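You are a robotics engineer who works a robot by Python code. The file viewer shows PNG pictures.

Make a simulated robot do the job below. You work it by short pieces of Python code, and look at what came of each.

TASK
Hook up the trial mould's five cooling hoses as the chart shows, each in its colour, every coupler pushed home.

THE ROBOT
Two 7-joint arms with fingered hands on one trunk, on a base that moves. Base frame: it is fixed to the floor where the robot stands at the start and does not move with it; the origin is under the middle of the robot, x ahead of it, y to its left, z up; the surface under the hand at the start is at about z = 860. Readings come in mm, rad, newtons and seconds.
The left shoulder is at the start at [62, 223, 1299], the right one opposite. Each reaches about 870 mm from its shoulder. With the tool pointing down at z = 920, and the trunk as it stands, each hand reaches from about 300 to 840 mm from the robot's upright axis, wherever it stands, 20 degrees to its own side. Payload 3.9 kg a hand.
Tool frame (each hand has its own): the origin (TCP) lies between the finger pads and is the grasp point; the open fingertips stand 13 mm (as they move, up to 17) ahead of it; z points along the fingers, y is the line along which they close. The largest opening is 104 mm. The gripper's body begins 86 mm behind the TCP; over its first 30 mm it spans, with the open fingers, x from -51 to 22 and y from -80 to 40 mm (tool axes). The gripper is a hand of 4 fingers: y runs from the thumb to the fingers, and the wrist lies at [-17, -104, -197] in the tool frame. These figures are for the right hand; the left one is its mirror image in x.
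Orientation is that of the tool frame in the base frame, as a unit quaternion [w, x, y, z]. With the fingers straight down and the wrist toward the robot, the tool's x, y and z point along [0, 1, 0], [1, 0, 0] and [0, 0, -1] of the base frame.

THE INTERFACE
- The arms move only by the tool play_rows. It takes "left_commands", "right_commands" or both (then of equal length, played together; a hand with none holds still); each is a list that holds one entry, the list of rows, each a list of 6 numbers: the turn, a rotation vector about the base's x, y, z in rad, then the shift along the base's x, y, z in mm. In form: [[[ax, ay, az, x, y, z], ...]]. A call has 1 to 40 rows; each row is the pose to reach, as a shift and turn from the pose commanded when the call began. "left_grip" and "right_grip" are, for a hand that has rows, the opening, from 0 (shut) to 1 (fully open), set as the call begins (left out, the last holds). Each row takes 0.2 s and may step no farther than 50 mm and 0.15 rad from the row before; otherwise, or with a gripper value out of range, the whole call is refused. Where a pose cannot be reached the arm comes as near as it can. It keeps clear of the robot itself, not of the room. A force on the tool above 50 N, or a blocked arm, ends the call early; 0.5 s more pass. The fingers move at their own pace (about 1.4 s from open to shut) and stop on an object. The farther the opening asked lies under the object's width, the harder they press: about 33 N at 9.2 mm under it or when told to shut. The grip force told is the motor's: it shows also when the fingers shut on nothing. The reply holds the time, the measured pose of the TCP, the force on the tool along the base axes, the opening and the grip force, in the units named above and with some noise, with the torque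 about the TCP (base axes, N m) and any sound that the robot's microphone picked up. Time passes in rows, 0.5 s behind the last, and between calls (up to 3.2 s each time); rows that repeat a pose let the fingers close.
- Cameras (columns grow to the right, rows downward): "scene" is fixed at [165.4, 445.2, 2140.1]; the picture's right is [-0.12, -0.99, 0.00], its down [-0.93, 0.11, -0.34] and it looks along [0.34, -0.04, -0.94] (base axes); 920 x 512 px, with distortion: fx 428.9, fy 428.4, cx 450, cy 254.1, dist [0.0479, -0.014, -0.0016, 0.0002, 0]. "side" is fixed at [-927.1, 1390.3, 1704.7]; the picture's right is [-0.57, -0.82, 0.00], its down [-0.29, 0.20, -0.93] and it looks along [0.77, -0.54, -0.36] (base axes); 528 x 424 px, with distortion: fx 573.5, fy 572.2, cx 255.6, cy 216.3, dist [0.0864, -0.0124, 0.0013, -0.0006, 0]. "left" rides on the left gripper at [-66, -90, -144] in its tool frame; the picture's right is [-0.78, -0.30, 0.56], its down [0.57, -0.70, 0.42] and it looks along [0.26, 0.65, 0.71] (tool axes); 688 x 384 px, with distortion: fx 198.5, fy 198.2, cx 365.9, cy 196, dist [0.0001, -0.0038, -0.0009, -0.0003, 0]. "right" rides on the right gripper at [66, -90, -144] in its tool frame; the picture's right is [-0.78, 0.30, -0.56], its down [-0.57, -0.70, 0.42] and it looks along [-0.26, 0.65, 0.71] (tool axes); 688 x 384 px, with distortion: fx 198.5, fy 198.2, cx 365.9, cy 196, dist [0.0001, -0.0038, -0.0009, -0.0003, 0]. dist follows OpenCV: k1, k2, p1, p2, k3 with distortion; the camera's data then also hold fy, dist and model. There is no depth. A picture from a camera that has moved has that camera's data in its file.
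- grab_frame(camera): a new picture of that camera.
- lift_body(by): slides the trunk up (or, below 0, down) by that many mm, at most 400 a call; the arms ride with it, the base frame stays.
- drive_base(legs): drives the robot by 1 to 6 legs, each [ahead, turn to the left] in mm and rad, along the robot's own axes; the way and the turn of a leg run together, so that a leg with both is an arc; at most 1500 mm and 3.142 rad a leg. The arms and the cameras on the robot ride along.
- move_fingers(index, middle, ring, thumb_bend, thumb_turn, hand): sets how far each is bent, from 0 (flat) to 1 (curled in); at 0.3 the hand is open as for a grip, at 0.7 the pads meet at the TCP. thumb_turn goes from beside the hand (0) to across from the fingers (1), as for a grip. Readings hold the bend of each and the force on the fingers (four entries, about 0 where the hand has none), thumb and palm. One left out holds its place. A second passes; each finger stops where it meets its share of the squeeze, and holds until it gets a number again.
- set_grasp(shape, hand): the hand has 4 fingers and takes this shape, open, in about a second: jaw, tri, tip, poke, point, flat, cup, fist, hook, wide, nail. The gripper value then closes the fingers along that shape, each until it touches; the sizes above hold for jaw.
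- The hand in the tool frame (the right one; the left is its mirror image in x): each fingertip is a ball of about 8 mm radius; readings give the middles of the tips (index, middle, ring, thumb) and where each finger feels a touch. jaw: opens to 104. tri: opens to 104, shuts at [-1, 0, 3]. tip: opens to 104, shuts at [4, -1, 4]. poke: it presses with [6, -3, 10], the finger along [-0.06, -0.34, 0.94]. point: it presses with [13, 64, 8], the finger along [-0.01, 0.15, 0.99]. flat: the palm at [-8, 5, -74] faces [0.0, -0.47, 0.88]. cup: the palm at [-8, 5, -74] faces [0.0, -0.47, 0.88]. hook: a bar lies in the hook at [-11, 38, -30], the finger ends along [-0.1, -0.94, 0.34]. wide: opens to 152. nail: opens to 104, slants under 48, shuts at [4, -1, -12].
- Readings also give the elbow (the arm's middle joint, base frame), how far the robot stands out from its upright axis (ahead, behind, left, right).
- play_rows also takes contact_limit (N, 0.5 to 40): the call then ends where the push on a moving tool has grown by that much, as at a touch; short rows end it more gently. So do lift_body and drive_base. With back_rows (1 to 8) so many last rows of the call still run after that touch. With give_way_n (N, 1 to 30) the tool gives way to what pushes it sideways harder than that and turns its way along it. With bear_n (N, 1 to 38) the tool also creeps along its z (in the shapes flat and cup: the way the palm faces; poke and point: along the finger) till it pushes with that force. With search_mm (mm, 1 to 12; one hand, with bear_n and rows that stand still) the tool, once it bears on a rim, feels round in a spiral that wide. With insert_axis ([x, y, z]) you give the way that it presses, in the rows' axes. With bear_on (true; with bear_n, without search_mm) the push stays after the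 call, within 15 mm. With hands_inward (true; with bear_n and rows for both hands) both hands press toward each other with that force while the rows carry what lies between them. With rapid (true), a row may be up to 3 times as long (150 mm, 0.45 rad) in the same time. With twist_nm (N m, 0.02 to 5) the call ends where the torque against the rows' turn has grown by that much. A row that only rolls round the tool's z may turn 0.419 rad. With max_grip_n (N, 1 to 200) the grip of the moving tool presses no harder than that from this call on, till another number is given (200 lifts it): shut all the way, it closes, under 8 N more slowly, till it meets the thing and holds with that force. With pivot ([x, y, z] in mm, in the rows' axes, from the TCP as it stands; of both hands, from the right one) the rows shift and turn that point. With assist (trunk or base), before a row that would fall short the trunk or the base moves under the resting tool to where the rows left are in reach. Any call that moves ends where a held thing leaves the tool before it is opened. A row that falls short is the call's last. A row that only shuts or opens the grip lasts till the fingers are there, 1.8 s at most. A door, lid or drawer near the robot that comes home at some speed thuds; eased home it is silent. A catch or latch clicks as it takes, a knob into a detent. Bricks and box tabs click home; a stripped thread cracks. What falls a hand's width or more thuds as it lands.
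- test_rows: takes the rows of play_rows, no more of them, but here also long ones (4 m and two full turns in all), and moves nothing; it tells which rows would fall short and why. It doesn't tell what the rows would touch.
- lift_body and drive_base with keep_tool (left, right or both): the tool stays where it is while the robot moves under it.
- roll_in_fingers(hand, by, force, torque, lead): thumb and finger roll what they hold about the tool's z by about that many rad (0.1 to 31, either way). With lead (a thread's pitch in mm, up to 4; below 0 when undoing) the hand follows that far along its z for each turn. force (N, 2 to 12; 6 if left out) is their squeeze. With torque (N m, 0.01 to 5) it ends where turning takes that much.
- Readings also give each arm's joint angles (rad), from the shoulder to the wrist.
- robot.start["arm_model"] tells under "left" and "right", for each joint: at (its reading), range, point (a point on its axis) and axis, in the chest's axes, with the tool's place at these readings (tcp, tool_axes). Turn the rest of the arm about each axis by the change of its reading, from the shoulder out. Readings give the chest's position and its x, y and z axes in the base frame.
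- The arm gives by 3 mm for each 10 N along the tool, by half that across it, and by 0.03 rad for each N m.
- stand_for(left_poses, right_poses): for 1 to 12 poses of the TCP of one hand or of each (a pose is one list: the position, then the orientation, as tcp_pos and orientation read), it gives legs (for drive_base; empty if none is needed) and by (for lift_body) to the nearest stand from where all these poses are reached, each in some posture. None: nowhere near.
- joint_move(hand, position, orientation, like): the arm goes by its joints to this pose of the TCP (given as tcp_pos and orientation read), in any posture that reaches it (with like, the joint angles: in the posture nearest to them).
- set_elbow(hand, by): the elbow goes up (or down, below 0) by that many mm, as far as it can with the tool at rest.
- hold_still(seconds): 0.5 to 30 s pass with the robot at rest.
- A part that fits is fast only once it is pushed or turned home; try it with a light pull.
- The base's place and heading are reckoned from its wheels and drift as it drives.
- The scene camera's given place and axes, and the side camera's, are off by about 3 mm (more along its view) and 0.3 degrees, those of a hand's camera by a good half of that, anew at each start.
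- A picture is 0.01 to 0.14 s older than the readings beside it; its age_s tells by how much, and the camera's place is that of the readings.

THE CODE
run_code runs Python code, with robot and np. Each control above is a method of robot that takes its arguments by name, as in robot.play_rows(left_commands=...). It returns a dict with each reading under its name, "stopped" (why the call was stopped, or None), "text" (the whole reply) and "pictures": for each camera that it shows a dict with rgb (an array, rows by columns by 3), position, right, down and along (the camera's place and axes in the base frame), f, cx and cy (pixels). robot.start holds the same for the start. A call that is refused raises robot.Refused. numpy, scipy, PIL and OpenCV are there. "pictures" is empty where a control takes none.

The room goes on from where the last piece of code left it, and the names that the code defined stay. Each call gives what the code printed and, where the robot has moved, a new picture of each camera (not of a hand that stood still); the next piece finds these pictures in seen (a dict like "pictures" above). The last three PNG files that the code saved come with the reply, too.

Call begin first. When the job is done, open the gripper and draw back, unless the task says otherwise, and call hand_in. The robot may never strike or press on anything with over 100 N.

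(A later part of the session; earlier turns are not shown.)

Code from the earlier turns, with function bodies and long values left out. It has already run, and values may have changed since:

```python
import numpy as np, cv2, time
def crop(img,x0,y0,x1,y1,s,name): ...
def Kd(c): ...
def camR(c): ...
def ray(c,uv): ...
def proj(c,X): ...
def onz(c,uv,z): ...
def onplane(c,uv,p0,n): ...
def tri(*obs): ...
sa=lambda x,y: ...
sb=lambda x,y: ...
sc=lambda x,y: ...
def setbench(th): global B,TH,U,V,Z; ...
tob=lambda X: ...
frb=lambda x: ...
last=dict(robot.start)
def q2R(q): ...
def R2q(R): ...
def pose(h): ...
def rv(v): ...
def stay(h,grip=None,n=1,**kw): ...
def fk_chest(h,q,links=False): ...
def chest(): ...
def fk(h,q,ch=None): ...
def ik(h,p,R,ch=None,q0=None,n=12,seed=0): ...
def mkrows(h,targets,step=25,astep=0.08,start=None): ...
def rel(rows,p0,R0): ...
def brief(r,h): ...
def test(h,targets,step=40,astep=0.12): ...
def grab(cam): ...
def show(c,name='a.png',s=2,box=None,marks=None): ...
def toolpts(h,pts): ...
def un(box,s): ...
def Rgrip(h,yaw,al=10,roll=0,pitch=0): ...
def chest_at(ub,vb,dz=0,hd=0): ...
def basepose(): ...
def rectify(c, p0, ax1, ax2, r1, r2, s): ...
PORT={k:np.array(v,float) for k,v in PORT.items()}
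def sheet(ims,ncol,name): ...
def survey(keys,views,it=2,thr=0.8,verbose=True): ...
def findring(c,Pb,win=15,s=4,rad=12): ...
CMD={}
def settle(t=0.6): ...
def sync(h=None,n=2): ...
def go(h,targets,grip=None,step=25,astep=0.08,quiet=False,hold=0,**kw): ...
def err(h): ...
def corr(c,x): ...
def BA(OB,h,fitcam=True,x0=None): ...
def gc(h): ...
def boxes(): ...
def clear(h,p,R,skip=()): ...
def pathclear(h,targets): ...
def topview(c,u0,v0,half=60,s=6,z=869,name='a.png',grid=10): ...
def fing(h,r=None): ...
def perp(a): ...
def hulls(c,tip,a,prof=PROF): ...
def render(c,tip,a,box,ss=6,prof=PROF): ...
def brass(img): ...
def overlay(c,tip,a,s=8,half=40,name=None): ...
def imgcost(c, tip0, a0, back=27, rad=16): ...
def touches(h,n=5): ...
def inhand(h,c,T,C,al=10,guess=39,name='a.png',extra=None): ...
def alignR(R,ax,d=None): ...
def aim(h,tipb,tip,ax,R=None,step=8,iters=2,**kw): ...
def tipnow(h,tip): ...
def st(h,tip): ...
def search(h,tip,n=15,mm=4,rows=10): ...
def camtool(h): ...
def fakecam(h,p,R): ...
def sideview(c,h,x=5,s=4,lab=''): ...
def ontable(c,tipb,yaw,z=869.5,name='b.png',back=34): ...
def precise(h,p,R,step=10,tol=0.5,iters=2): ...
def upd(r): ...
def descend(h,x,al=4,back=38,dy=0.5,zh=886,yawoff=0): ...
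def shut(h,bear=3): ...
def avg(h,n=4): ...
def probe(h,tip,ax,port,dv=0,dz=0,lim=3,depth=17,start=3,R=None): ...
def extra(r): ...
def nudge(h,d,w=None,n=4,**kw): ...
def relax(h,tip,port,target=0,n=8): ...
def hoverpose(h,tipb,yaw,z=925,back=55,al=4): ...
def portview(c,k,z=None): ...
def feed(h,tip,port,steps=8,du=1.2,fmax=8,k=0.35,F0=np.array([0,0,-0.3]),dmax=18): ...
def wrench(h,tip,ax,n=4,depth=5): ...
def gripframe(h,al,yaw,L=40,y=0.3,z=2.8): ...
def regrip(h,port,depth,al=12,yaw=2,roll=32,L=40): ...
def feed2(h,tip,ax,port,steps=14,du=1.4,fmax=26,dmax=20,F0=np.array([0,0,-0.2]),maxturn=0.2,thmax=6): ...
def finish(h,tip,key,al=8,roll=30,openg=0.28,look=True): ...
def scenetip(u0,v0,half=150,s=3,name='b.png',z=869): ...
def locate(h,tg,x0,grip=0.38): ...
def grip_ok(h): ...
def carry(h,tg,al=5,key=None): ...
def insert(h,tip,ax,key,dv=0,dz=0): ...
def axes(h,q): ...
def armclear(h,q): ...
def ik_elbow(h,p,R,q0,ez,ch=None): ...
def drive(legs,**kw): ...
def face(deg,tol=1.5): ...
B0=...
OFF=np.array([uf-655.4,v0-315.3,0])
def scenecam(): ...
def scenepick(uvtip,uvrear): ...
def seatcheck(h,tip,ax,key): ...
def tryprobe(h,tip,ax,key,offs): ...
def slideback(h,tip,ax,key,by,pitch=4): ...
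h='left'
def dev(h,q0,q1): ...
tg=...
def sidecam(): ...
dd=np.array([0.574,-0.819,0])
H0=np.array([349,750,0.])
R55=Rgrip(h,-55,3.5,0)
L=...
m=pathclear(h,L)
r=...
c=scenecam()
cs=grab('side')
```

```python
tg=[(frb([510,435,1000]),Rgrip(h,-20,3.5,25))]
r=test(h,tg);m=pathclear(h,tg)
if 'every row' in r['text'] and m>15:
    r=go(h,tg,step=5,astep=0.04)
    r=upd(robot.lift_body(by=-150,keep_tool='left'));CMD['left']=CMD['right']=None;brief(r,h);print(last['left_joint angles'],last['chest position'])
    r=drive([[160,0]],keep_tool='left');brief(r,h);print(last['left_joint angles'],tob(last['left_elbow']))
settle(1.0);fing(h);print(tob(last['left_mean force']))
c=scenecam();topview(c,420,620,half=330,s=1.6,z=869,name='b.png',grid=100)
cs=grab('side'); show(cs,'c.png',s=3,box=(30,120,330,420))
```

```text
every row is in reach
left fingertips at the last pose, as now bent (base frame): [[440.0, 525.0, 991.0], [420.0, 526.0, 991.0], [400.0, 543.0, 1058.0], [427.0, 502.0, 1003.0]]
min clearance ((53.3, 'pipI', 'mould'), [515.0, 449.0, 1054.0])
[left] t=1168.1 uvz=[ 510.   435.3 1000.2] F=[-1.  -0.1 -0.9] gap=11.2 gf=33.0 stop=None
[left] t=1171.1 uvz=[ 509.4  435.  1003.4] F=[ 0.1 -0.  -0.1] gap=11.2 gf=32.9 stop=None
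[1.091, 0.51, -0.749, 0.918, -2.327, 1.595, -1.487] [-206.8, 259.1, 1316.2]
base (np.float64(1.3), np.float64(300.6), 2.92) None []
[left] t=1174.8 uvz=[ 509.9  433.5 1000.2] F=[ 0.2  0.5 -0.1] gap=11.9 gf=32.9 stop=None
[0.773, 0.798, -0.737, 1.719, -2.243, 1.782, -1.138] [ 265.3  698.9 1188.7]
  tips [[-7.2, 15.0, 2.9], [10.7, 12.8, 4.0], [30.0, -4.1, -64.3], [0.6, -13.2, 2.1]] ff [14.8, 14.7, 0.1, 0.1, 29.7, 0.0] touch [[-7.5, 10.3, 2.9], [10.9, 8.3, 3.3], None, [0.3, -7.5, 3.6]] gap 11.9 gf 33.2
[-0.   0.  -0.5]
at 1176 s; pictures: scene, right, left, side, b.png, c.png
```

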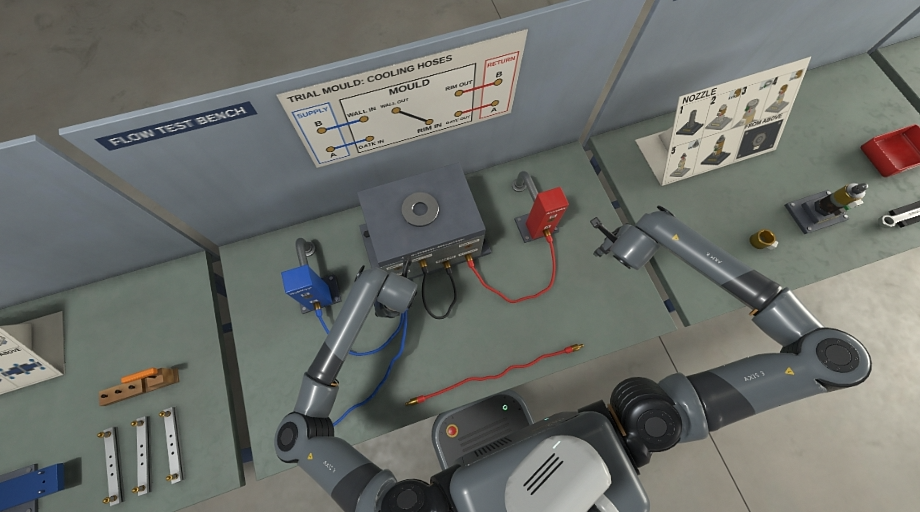

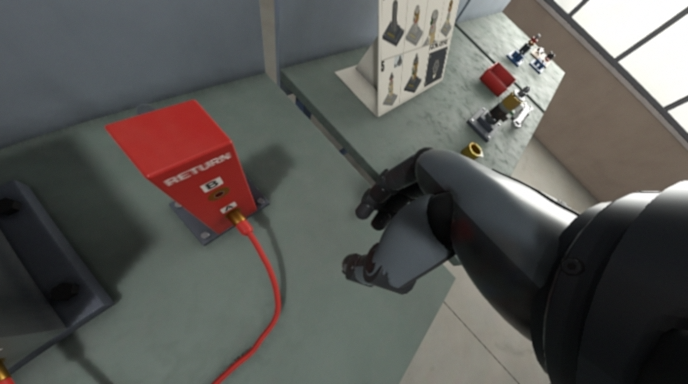

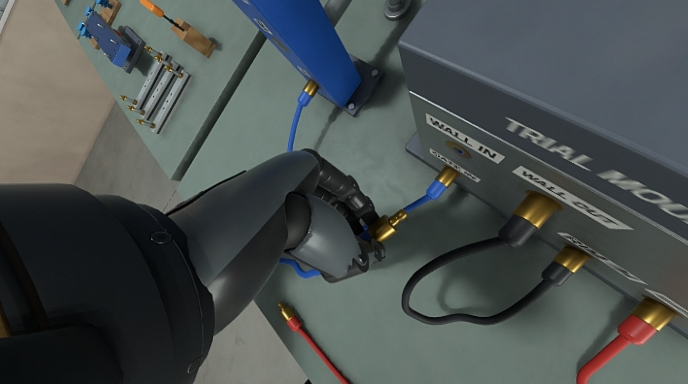

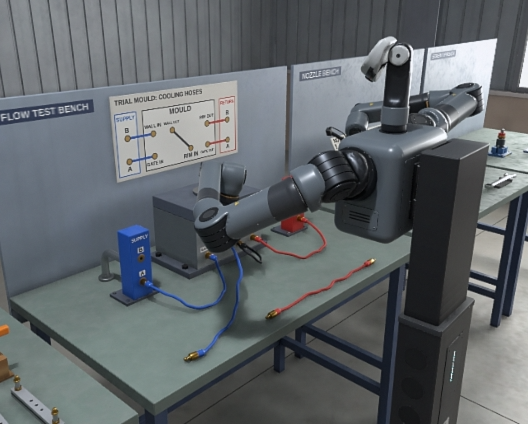

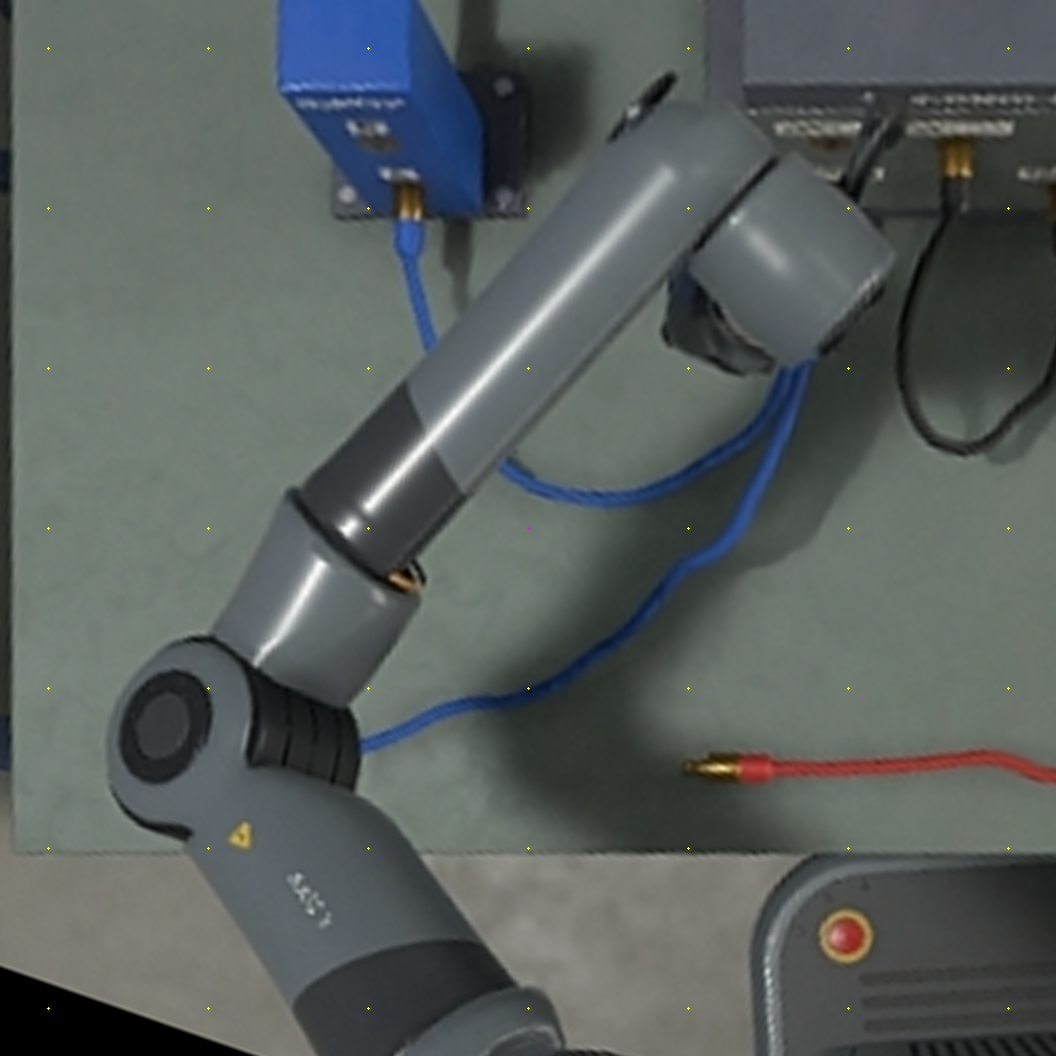

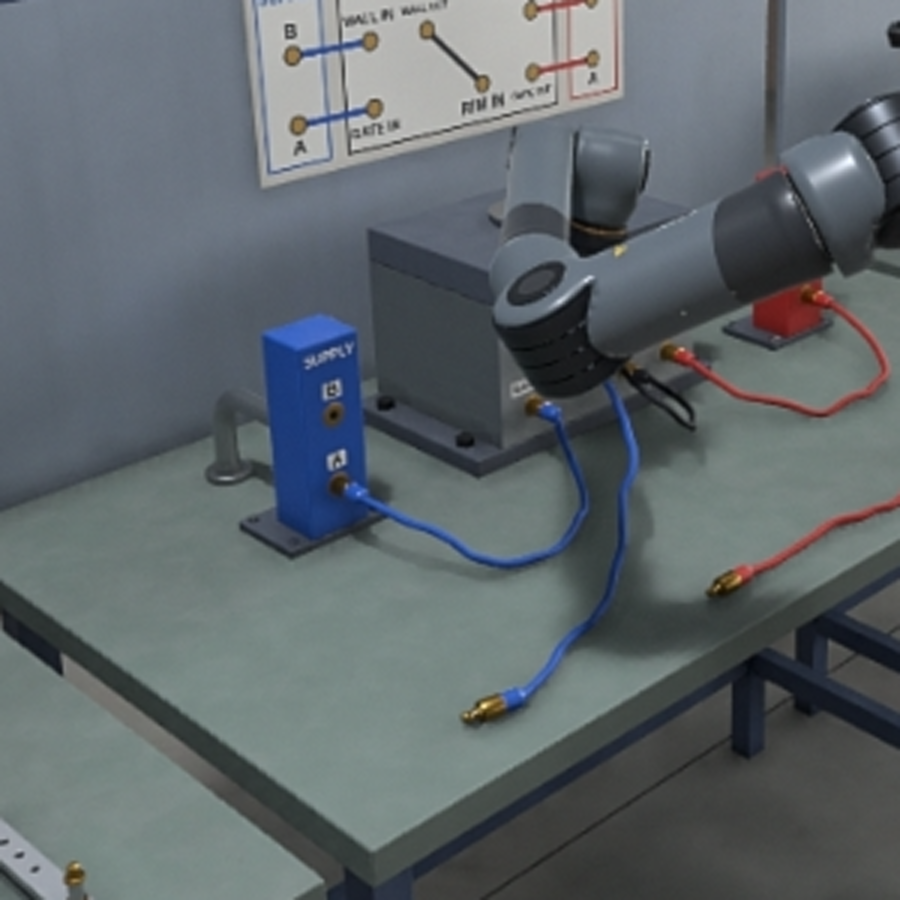

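```python
r=upd(robot.set_elbow(hand='left',by=110));CMD[h]=None;print(last['left_joint angles'],tob(last['left_elbow']),extra(r))
sync(h)
tg=[(frb([512,426,999]),Rgrip(h,0,3.5,32))]
r=go(h,tg,step=5,astep=0.04);settle(0.8);assert grip_ok(h)
T,C=touches(h);c4=avg(h,3);tip,ax=inhand(h,c4,T,C,al=3.5,name='a.png');fing(h)
print('WI',PORT['WI'],portview(c4,'WI'))
show(c4,'b.png',s=5,box=(340,90,560,260),marks=proj(c4,frb(PORT['WI'])))
print(last['left_joint angles'],armclear(h,np.array(last['left_joint angles'])))
R=alignR(pose(h)[1],ax);print(clear(h,frb(PORT['WI']+[16,0,0])-R@tip,R))
```

```text
[1.206, 0.998, -1.3, 1.702, -1.868, 1.463, -0.965] [ 298.2  710.1 1295.1] []
[left] t=1180.5 uvz=[ 510.7  424.9 1000.1] F=[-0.5 -0.2 -0.6] gap=11.6 gf=33.2 stop=None
inhand: len 39.8 y 0.6 z 1.9 yaw 5.4 pitch 0.0 cost 20.3 tip [-39.6   4.3   4.4] | world tip [550.5 427.4 996.1] dir deg (v,z) [ 4.3 -2.9]
  tips [[-7.2, 15.0, 2.9], [10.7, 12.8, 4.0], [30.0, -4.1, -64.3], [0.6, -13.2, 2.1]] ff [14.3, 14.8, 0.0, 0.0, 29.2, 0.1] touch [[-8.1, 10.1, 3.3], [10.9, 7.5, 2.6], None, [0.0, -8.3, 3.2]] gap 11.6 gf 33.0
WI [614.2 426.  994.5] (array([615. , 419.8, 994.5]), 0.64)
[1.145, 1.0, -1.248, 1.691, -1.803, 1.445, -0.654] (123.1, 'hub', 'mould')
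[(2.1, 'dipI', 'mould'), (5.8, 'tipI', 'mould'), (7.6, 'palm', 'mould')]
at 1184 s; pictures: scene, left, side, a.png, b.png
```

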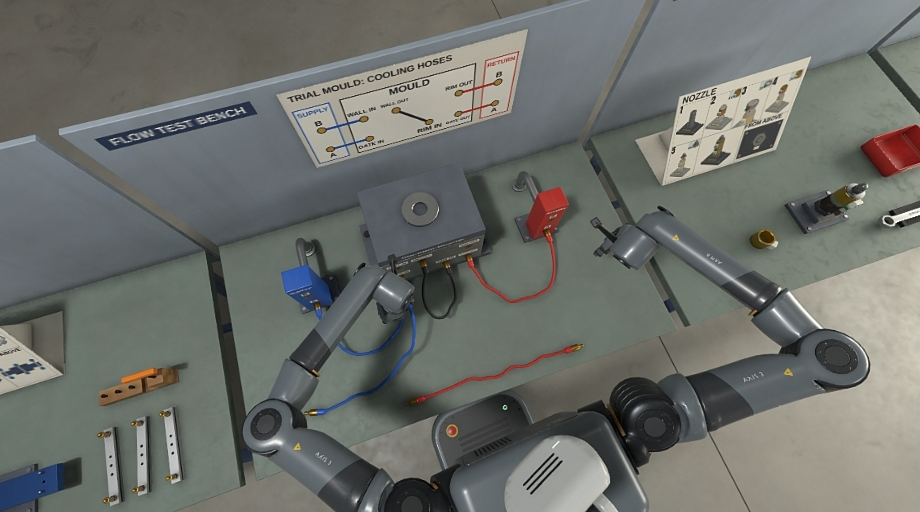

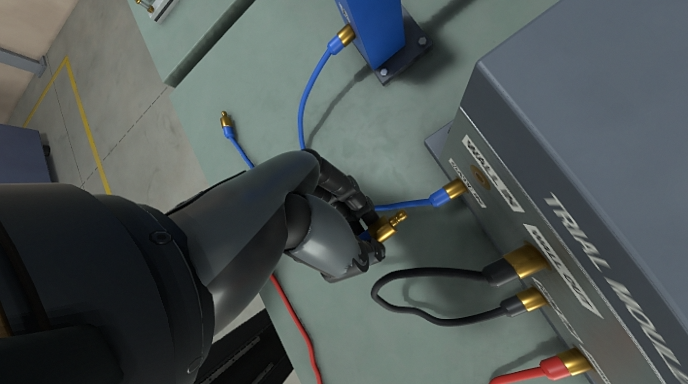

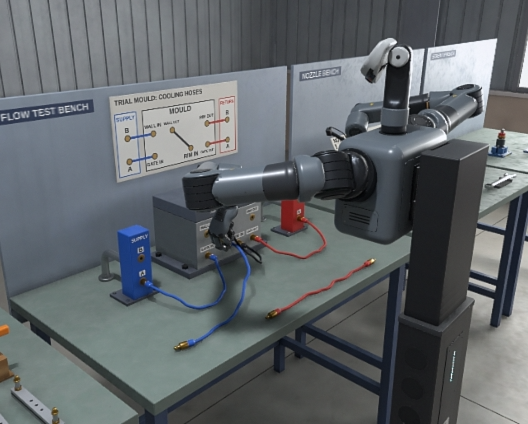

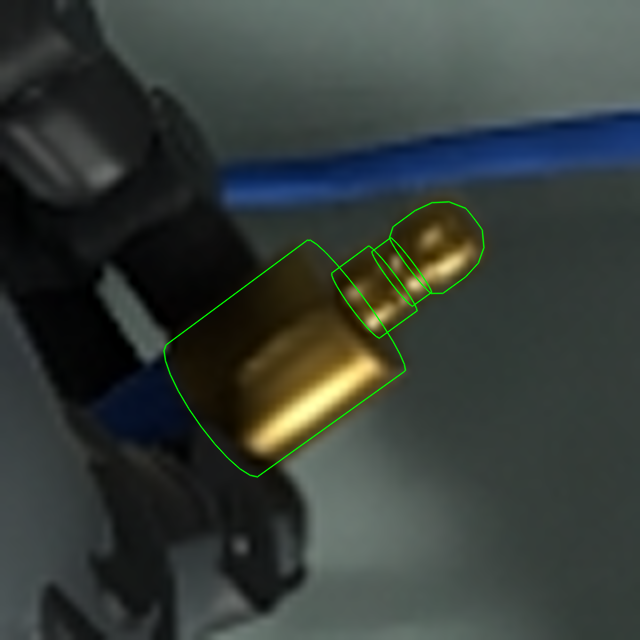

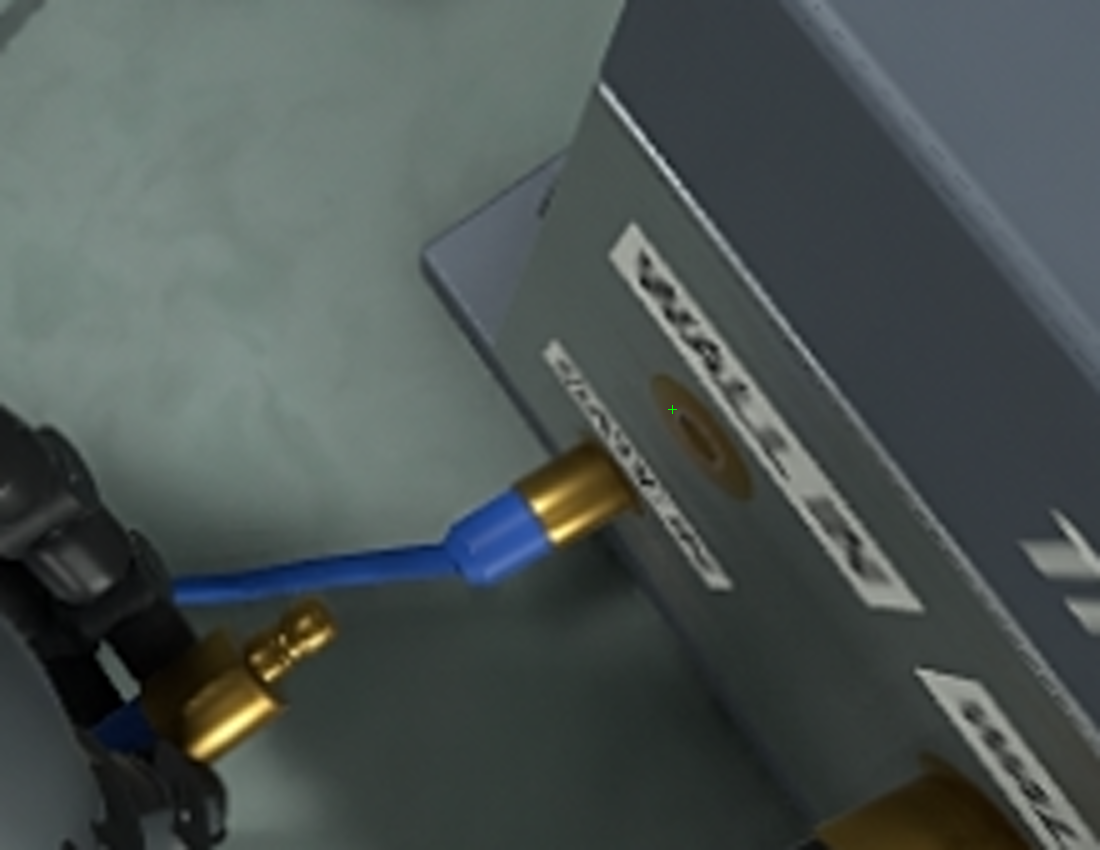

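```python
dP=np.array([615.0,419.8,994.5])-PORT['WI']
for k in PORT: PORT[k]=PORT[k]+dP
OFF=OFF+dP
aim(h,PORT['WI']+[-14,0,-1.2],tip,ax,iters=0,contact_limit=6)
c=avg(h,3);print(portview(c,'WI'))
T,C=touches(h);tip2,ax2=inhand(h,c,T,C,al=3.5,name='a.png')
ok=tryprobe(h,tip,ax,'WI',[(0,-1.2),(0,0.8),(0,-3.2)]);print(ok);fing(h)
```

```text
tip at [599.1 419.6 994.1] dir [ 0.2 -0.1] F [ 0.1  0.1 -0.2]
(array([615.4, 411.2, 994.5]), 0.28)
inhand: len 50.8 y 0.5 z 3.3 yaw 6.2 pitch 2.8 cost 321.2 tip [-50.2   6.    8.8] | world tip [610.  418.3 990.6] dir deg (v,z) [-0.5 -2.9]
probe from [-3.4 -0.2 -1.5] -> depth/off [ 5.4 -0.6 -0.1] F [-1.  -0.3 -0.6] gf 32.8 stopped []
True
  tips [[-7.2, 15.0, 2.9], [10.7, 12.8, 4.0], [30.0, -4.1, -64.3], [0.6, -13.2, 2.1]] ff [13.9, 15.7, 0.0, 0.1, 29.7, 0.0] touch [[-8.5, 10.0, 3.2], [10.5, 8.0, 2.9], None, [0.1, -8.0, 2.7]] gap 11.7 gf 32.8
at 1197 s; pictures: scene, left, side, a.png
```

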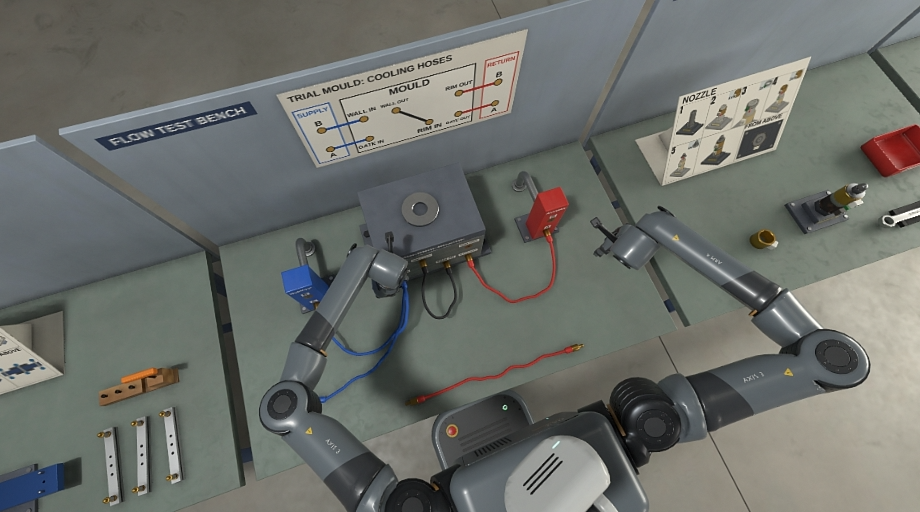

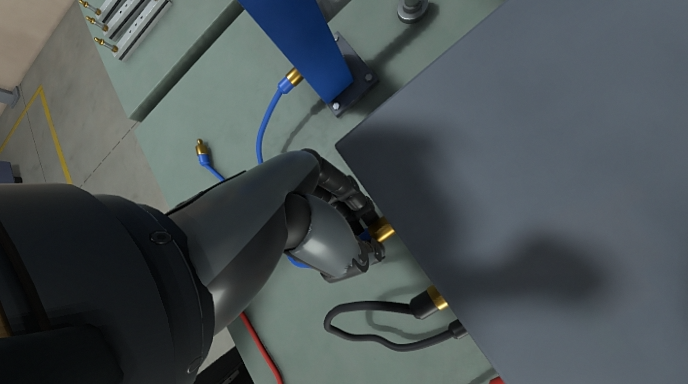

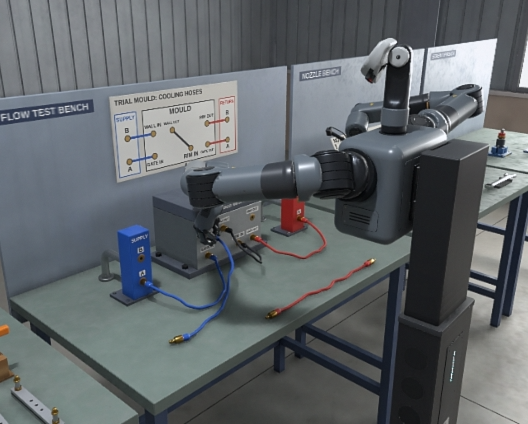

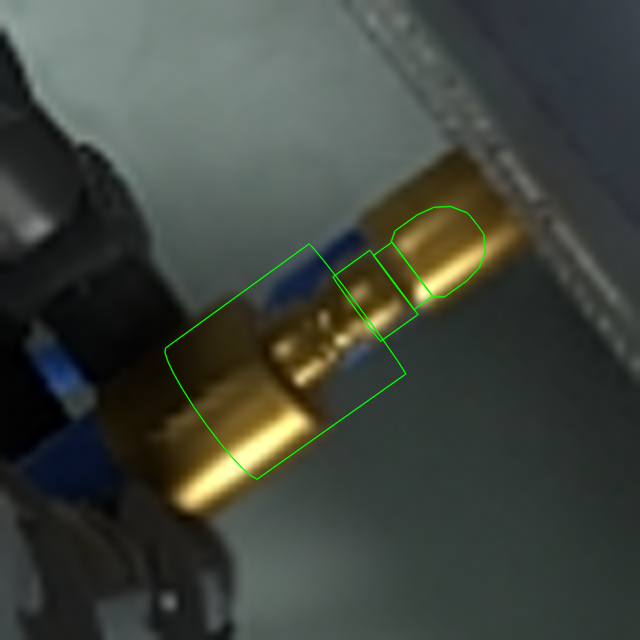

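```python
ok=feed2(h,tip,ax,PORT['WI'],steps=24,thmax=4.5);print(ok);fing(h)
```

```text
0 off [ 5.6 -0.5 -0. ] F [-3.  -0.6 -0.2] Myz [-20.  13.] turn [-0.1  0.5] gf 32.8 tz [3.2, 3.8, None, 2.5] thx 0.6 []
1 off [ 5.9  0.4 -1.4] F [-4.7 -0.2 -0.1] Myz [-8. 40.] turn [-0.2  0.5] gf 33.0 tz [3.0, 3.9, None, 2.7] thx 0.6 []
2 off [ 6.4  0.3 -1.4] F [-6.2  0.7 -0.2] Myz [26.  8.] turn [-0.2  1.3] gf 33.2 tz [2.8, 3.6, None, 2.4] thx 0.6 []
3 off [ 8.6  0.4 -1.1] F [-5.6  0.6 -0.1] Myz [-15. -39.] turn [-0.1  1.3] gf 32.7 tz [3.5, 2.7, None, 3.2] thx 0.6 []
4 off [10.  -0.1 -0.3] F [-5.4 -0.2  0.6] Myz [20. 27.] turn [-0.1  0.5] gf 33.1 tz [2.5, 2.8, None, 2.8] thx -0.5 []
5 off [10.9 -0.4 -0.3] F [-6.5  0.4  0.5] Myz [21. -9.] turn [0.  0.9] gf 33.0 tz [3.2, 3.4, None, 1.8] thx -0.7 []
6 off [11.2 -0.5 -0.1] F [-9.2  0.2  0.2] Myz [ 25. -34.] turn [0.1 0.9] gf 33.0 tz [3.5, 3.7, None, 1.6] thx -0.7 []
7 off [10.1  0.6 -1.3] F [-11.1   0.3   0.3] Myz [ 19. -32.] turn [0.3 0.2] gf 33.2 tz [3.0, 2.8, None, 2.0] thx -0.7 []
8 off [11.5 -1.1  0.5] F [-11.8   0.9   0.6] Myz [50. 20.] turn [ 0.3 -0.3] gf 32.8 tz [2.6, 3.1, None, 2.1] thx 0.9 []
9 off [13.4 -0.4  0.1] F [-12.8   0.1   0.5] Myz [18.  7.] turn [ 0.8 -0.2] gf 32.4 tz [2.4, 3.5, None, 2.3] thx 0.9 []
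10 off [12.5  0.9 -0.5] F [-15.1   0.5   0.5] Myz [48. -5.] turn [ 0.9 -0.2] gf 33.1 tz [2.4, 3.4, None, 2.9] thx 0.9 []
11 off [17.6 -0.  -0.3] F [-12.   -0.3   0.2] Myz [17. 41.] turn [ 1.3 -0.2] gf 33.2 tz [3.6, 3.1, None, 2.3] thx 0.9 ['heard: snap']
True
  tips [[-8.1, 15.2, 4.1], [10.7, 12.8, 4.0], [30.0, -4.1, -64.3], [0.9, -12.5, 1.8]] ff [13.3, 14.9, 0.0, 0.0, 30.1, 0.0] touch [[-8.1, 10.2, 3.6], [11.0, 8.5, 3.1], None, [0.0, -8.2, 2.3]] gap 11.2 gf 33.2
at 1218 s; pictures: scene, left, side
```

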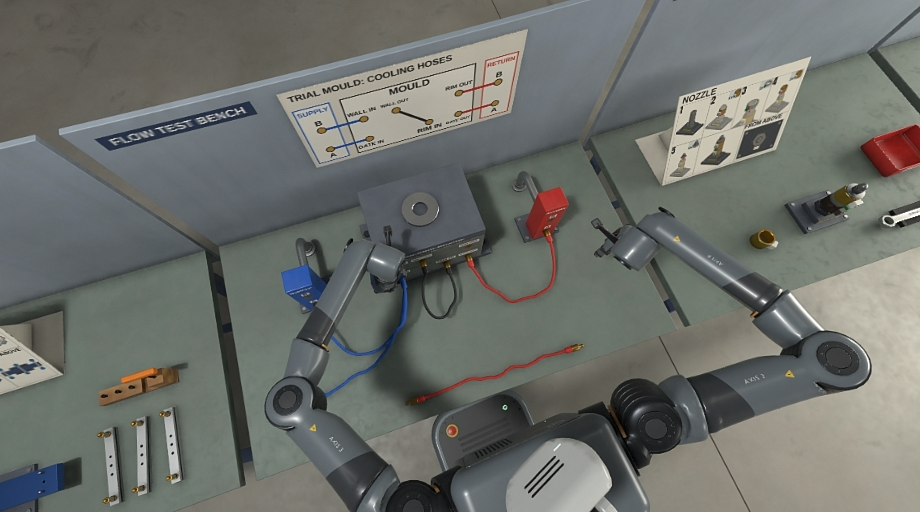

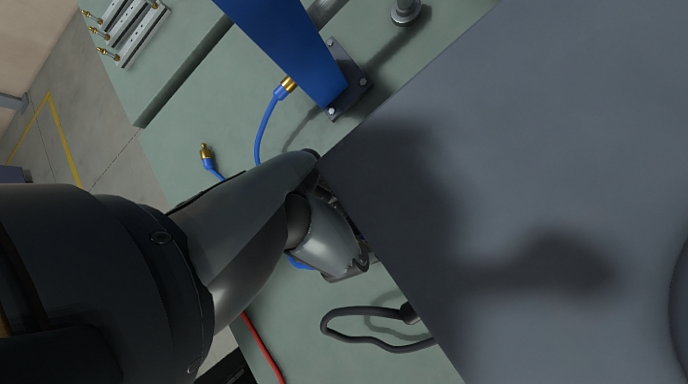

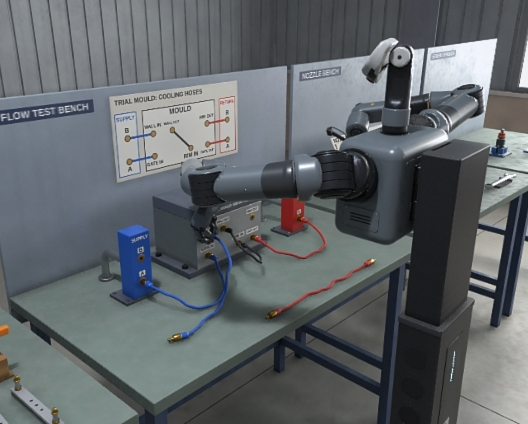

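```python
c=finish(h,tip,'WI');print(last['left_joint angles'],tob(last['left_elbow']))
topview(c,380,700,half=200,s=2,z=869,name='b.png',grid=50)
```

```text
seated [17.8  0.1 -0.2] [-12.2  -0.7  -0.2]
  target 4 off [15.3 -0.  -0.3] F [ 4.2 -0.8  0.4]
  target 0 off [15.6 -0.  -0.5] F [ 0.7 -0.3  0.8]
[1.215, 0.97, -1.229, 1.62, -1.822, 1.477, -0.642] [ 302.7  701.4 1300.9]
at 1228 s; pictures: scene, left, side, a.png, b.png
```

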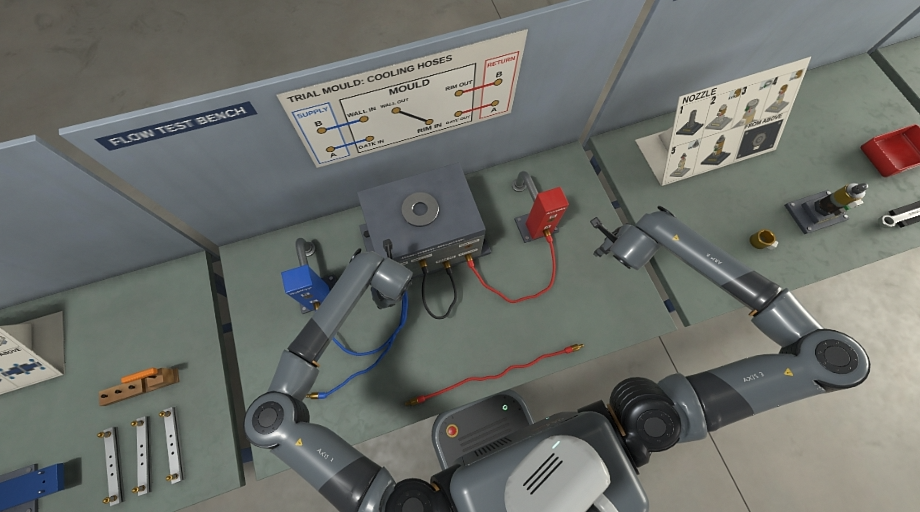

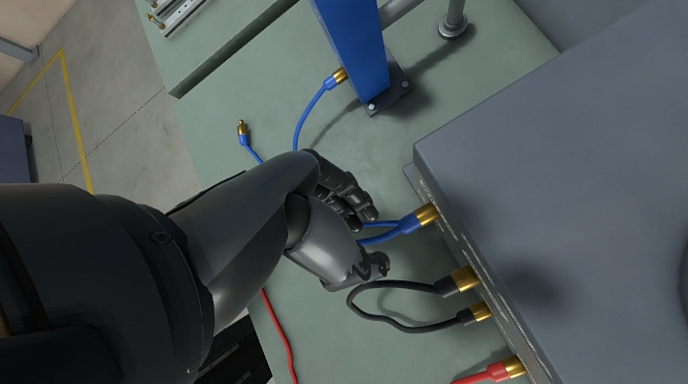

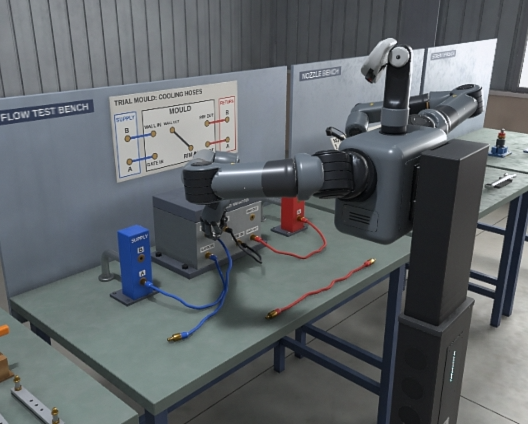

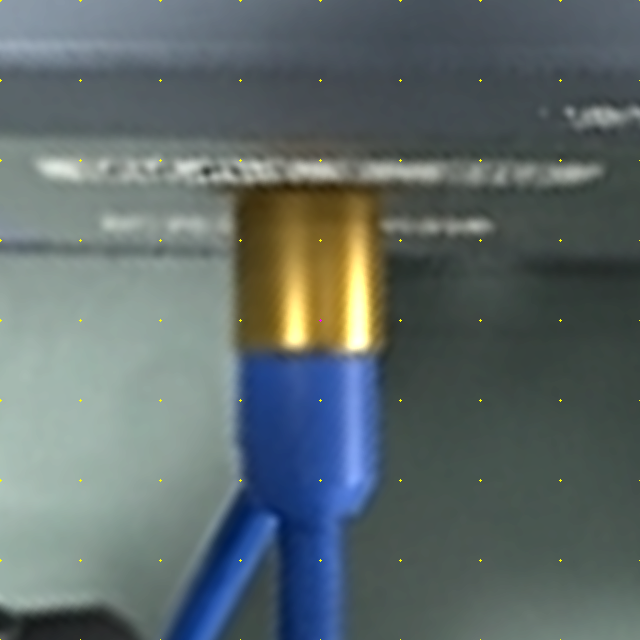

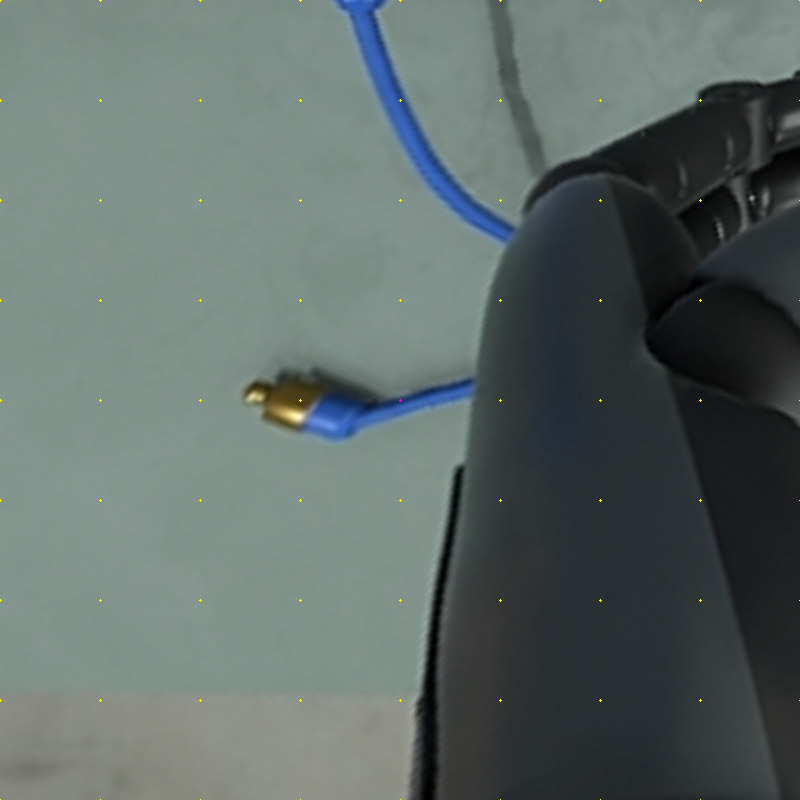

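```python
x0=ontable(c,[383,776],75,name='c.png')
sync(h)
tg=[(frb([490,470,1060]),Rgrip(h,10,4,25)),(frb([400,660,1010]),Rgrip(h,60,4,5)),hoverpose(h,x0,x0[2])]
r=test(h,tg);m=pathclear(h,tg)
if 'every row' in r['text'] and m>15:
    x=locate(h,tg,x0,grip=0.34)
```

```text
on table: tip [385.5 774.6] yaw 74.6 cost 12.6
every row is in reach
left fingertips at the last pose, as now bent (base frame): [[223.0, 786.0, 922.0], [221.0, 766.0, 921.0], [248.0, 741.0, 977.0], [268.0, 773.0, 922.0]]
min clearance ((56.1, 'tipI', 'mould'), [542.0, 432.0, 1035.0])
[left] t=1234.0 uvz=[371.4 722.3 924.7] F=[-0.2 -0.5  0.5] gap=35.2 gf=0.1 stop=None
on table: tip [384.  775.3] yaw 71.8 cost 5.5
[0.878, 1.361, -1.353, 1.532, -1.621, 1.686, 0.075] [ 193.9  784.9 1294.2]
at 1235 s; pictures: scene, left, side, c.png, b.png
```

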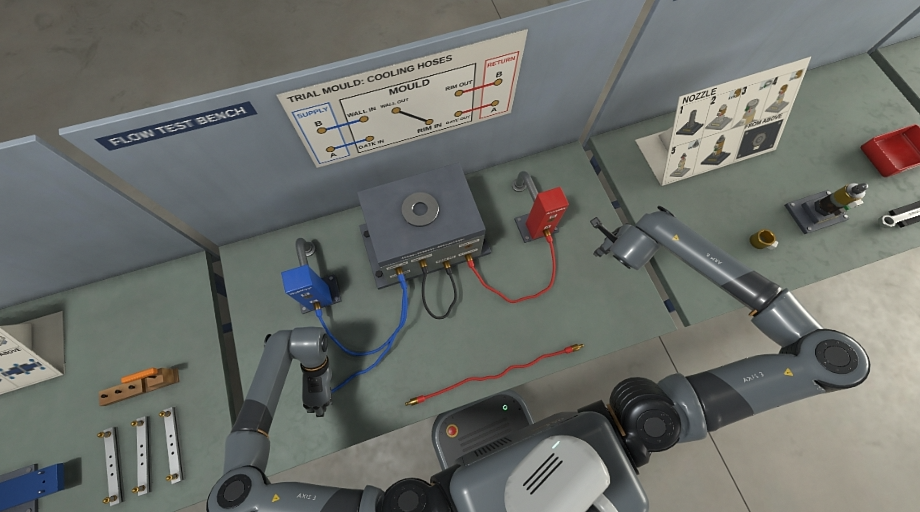

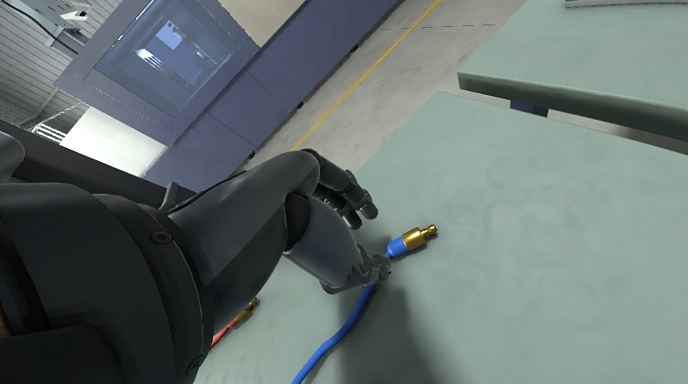

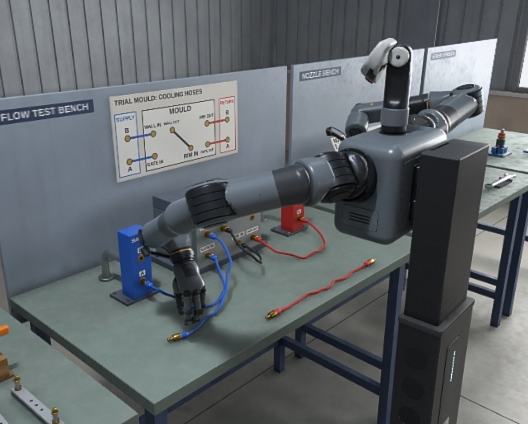

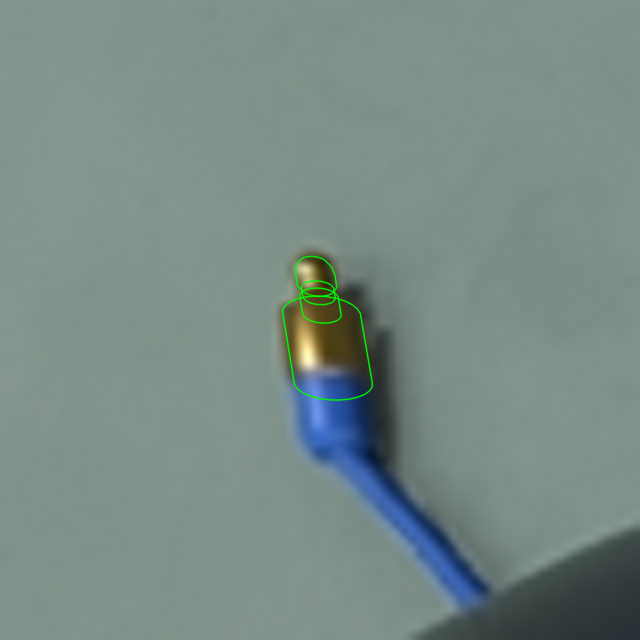

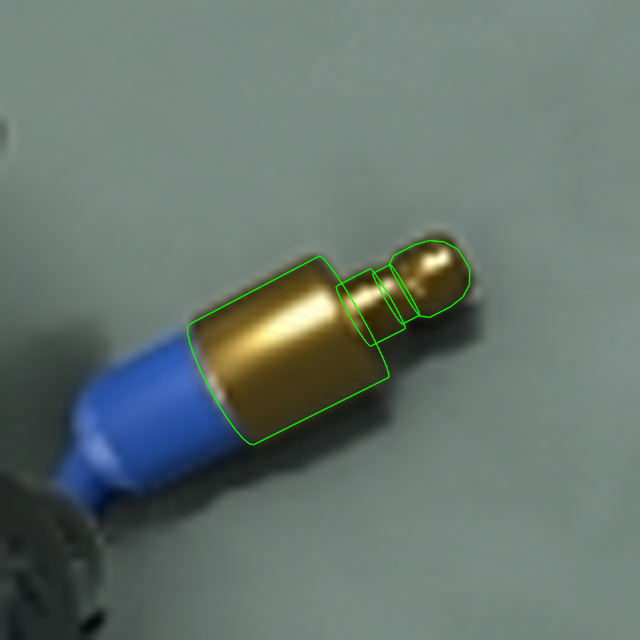

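```python
descend(h,x,al=4,back=39.5)
c=avg(h,2);x1=ontable(c,x,x[2],name='a.png')
if np.hypot(*(x1-x)[:2])<3.5:
    shut(h,bear=3.5)
    c=avg(h,2);show(c,'b.png',s=7,box=(330,175,440,285))
```

```text
[(101.4, 'wrist', 'sup'), (123.5, 'cam2', 'sup'), (135.3, 'cam', 'sup')]
[left] t=1242.4 uvz=[370.8 737.4 874.3] F=[-0.5  0.5  3.2] gap=35.1 gf=0.0 stop=None
  tips [[-9.1, 25.1, 3.4], [11.3, 25.1, 3.6], [29.9, -6.5, -54.3], [0.3, -27.5, 2.8]] ff [0.0, 2.2, 0.1, 0.1, 0.0, 0.0] touch [None, [16.0, 23.8, 13.1], None, None] gap 35.1 gf 0.0
on table: tip [384.8 774. ] yaw 71.3 cost 12.7
[left] t=1245.2 uvz=[369.6 738.9 872.6] F=[-0.3  0.1  3.3] gap=19.9 gf=0.0 stop=None
  tips [[-8.3, 17.9, 4.0], [10.5, 17.7, 4.5], [29.9, -6.5, -54.3], [0.0, -18.7, 2.8]] ff [0.0, 3.4, 0.0, 0.0, 0.0, 0.0] touch [None, [16.2, 15.2, 11.6], None, None] gap 19.9 gf 0.0
[left] t=1247.2 uvz=[370.1 738.1 872.5] F=[-0.2  0.2  2.8] gap=9.6 gf=33.1 stop=None
  tips [[-9.0, 13.1, 4.6], [11.3, 12.8, 2.9], [30.2, -5.2, -63.5], [1.1, -14.6, 1.8]] ff [19.3, 14.8, 0.0, 0.1, 32.6, 0.0] touch [[-8.1, 9.1, 5.3], [11.1, 8.0, 2.6], None, [0.3, -8.9, 1.9]] gap 9.6 gf 33.1
at 1247 s; pictures: scene, left, side, a.png, b.png
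```

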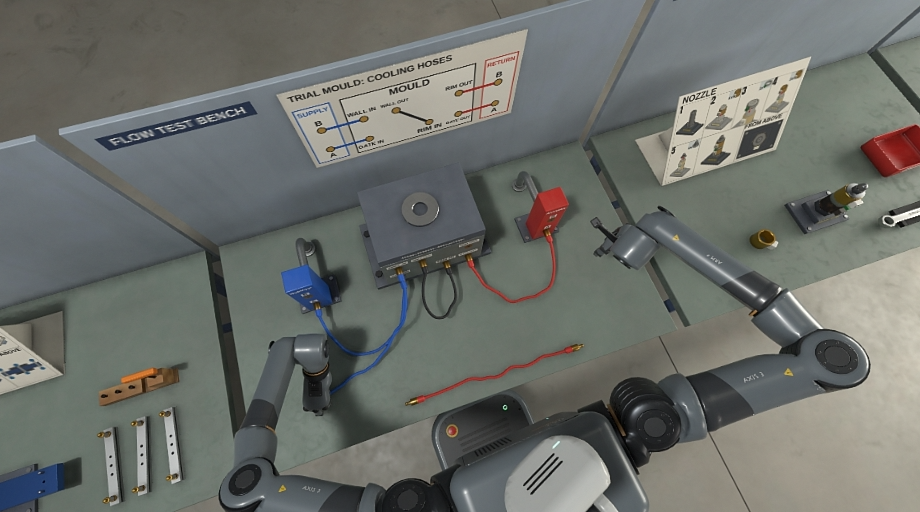

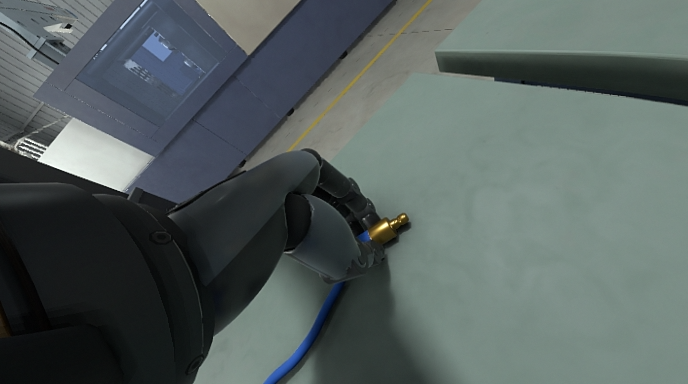

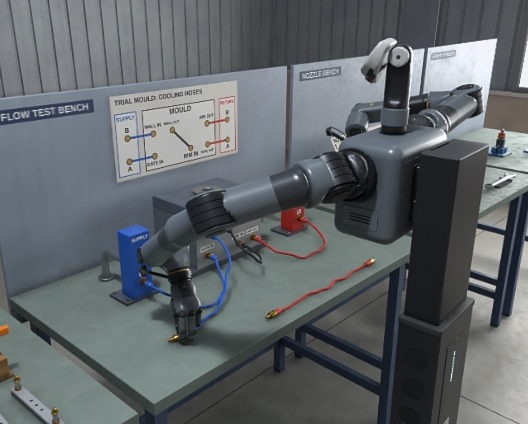

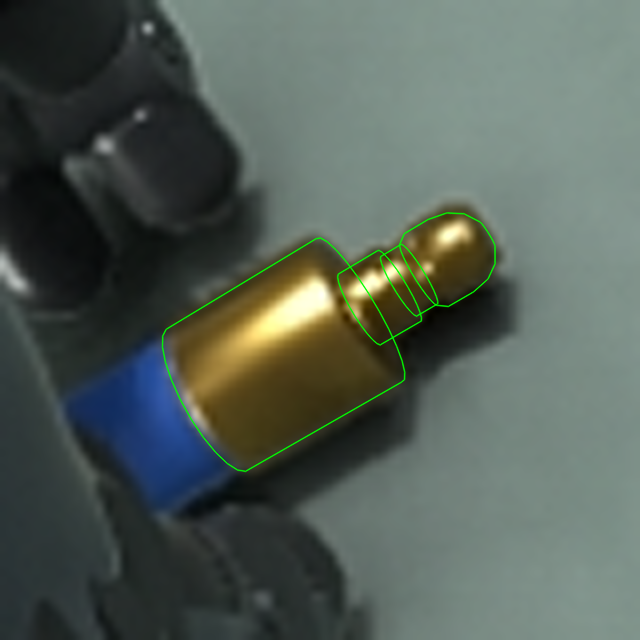

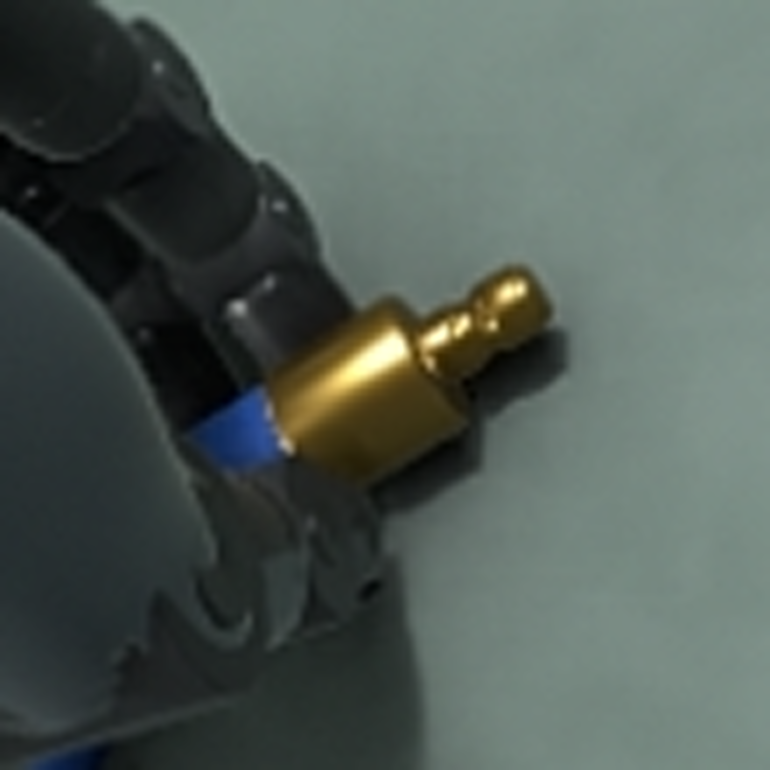

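```python
tip,ax,c4=carry(h,[(frb([420,705,990]),Rgrip(h,45,4,14)),(frb([512,PORT['SB'][1],999]),Rgrip(h,0,4,32))],al=4,key='SB')
show(c4,'b.png',s=5,box=(340,90,560,260),marks=proj(c4,frb(PORT['SB'])))
print(last['left_joint angles'],armclear(h,np.array(last['left_joint angles'])))
R=alignR(pose(h)[1],ax);print(clear(h,frb(PORT['SB']+[16,0,0])-R@tip,R))
```

```text
min clearance ((86.6, 'dipI', 'sup'), [512.0, 676.0, 999.0])
[left] t=1254.8 uvz=[512.2 675.2 997.9] F=[-0.4  0.4  0.1] gap=9.6 gf=32.4 stop=None
inhand: len 39.4 y -0.3 z -0.0 yaw 5.7 pitch 0.1 cost 28.4 tip [-39.1   3.6   2.8] | world tip [551.2 678.2 996.2] dir deg (v,z) [ 4.6 -3.1]
  tips [[-8.5, 12.4, 4.1], [11.1, 11.9, 4.0], [29.4, -4.0, -64.7], [-0.8, -14.1, 2.3]] ff [19.5, 12.5, 0.1, 0.1, 32.6, 0.0] touch [[-8.6, 9.7, 3.2], [10.7, 7.4, 2.9], None, [-0.5, -8.8, 2.7]] gap 9.2 gf 33.0
SB [616.8 675.8 994.5] (array([618.7, 676.3, 994.5]), 0.87)
[0.916, 1.494, -1.178, 1.574, -1.611, 1.22, -1.267] (155.2, 'hub', 'sup')
[(1.9, 'dipI', 'sup'), (5.0, 'tipI', 'sup'), (8.2, 'thenar', 'sup')]
at 1257 s; pictures: scene, left, side, a.png, b.png
```

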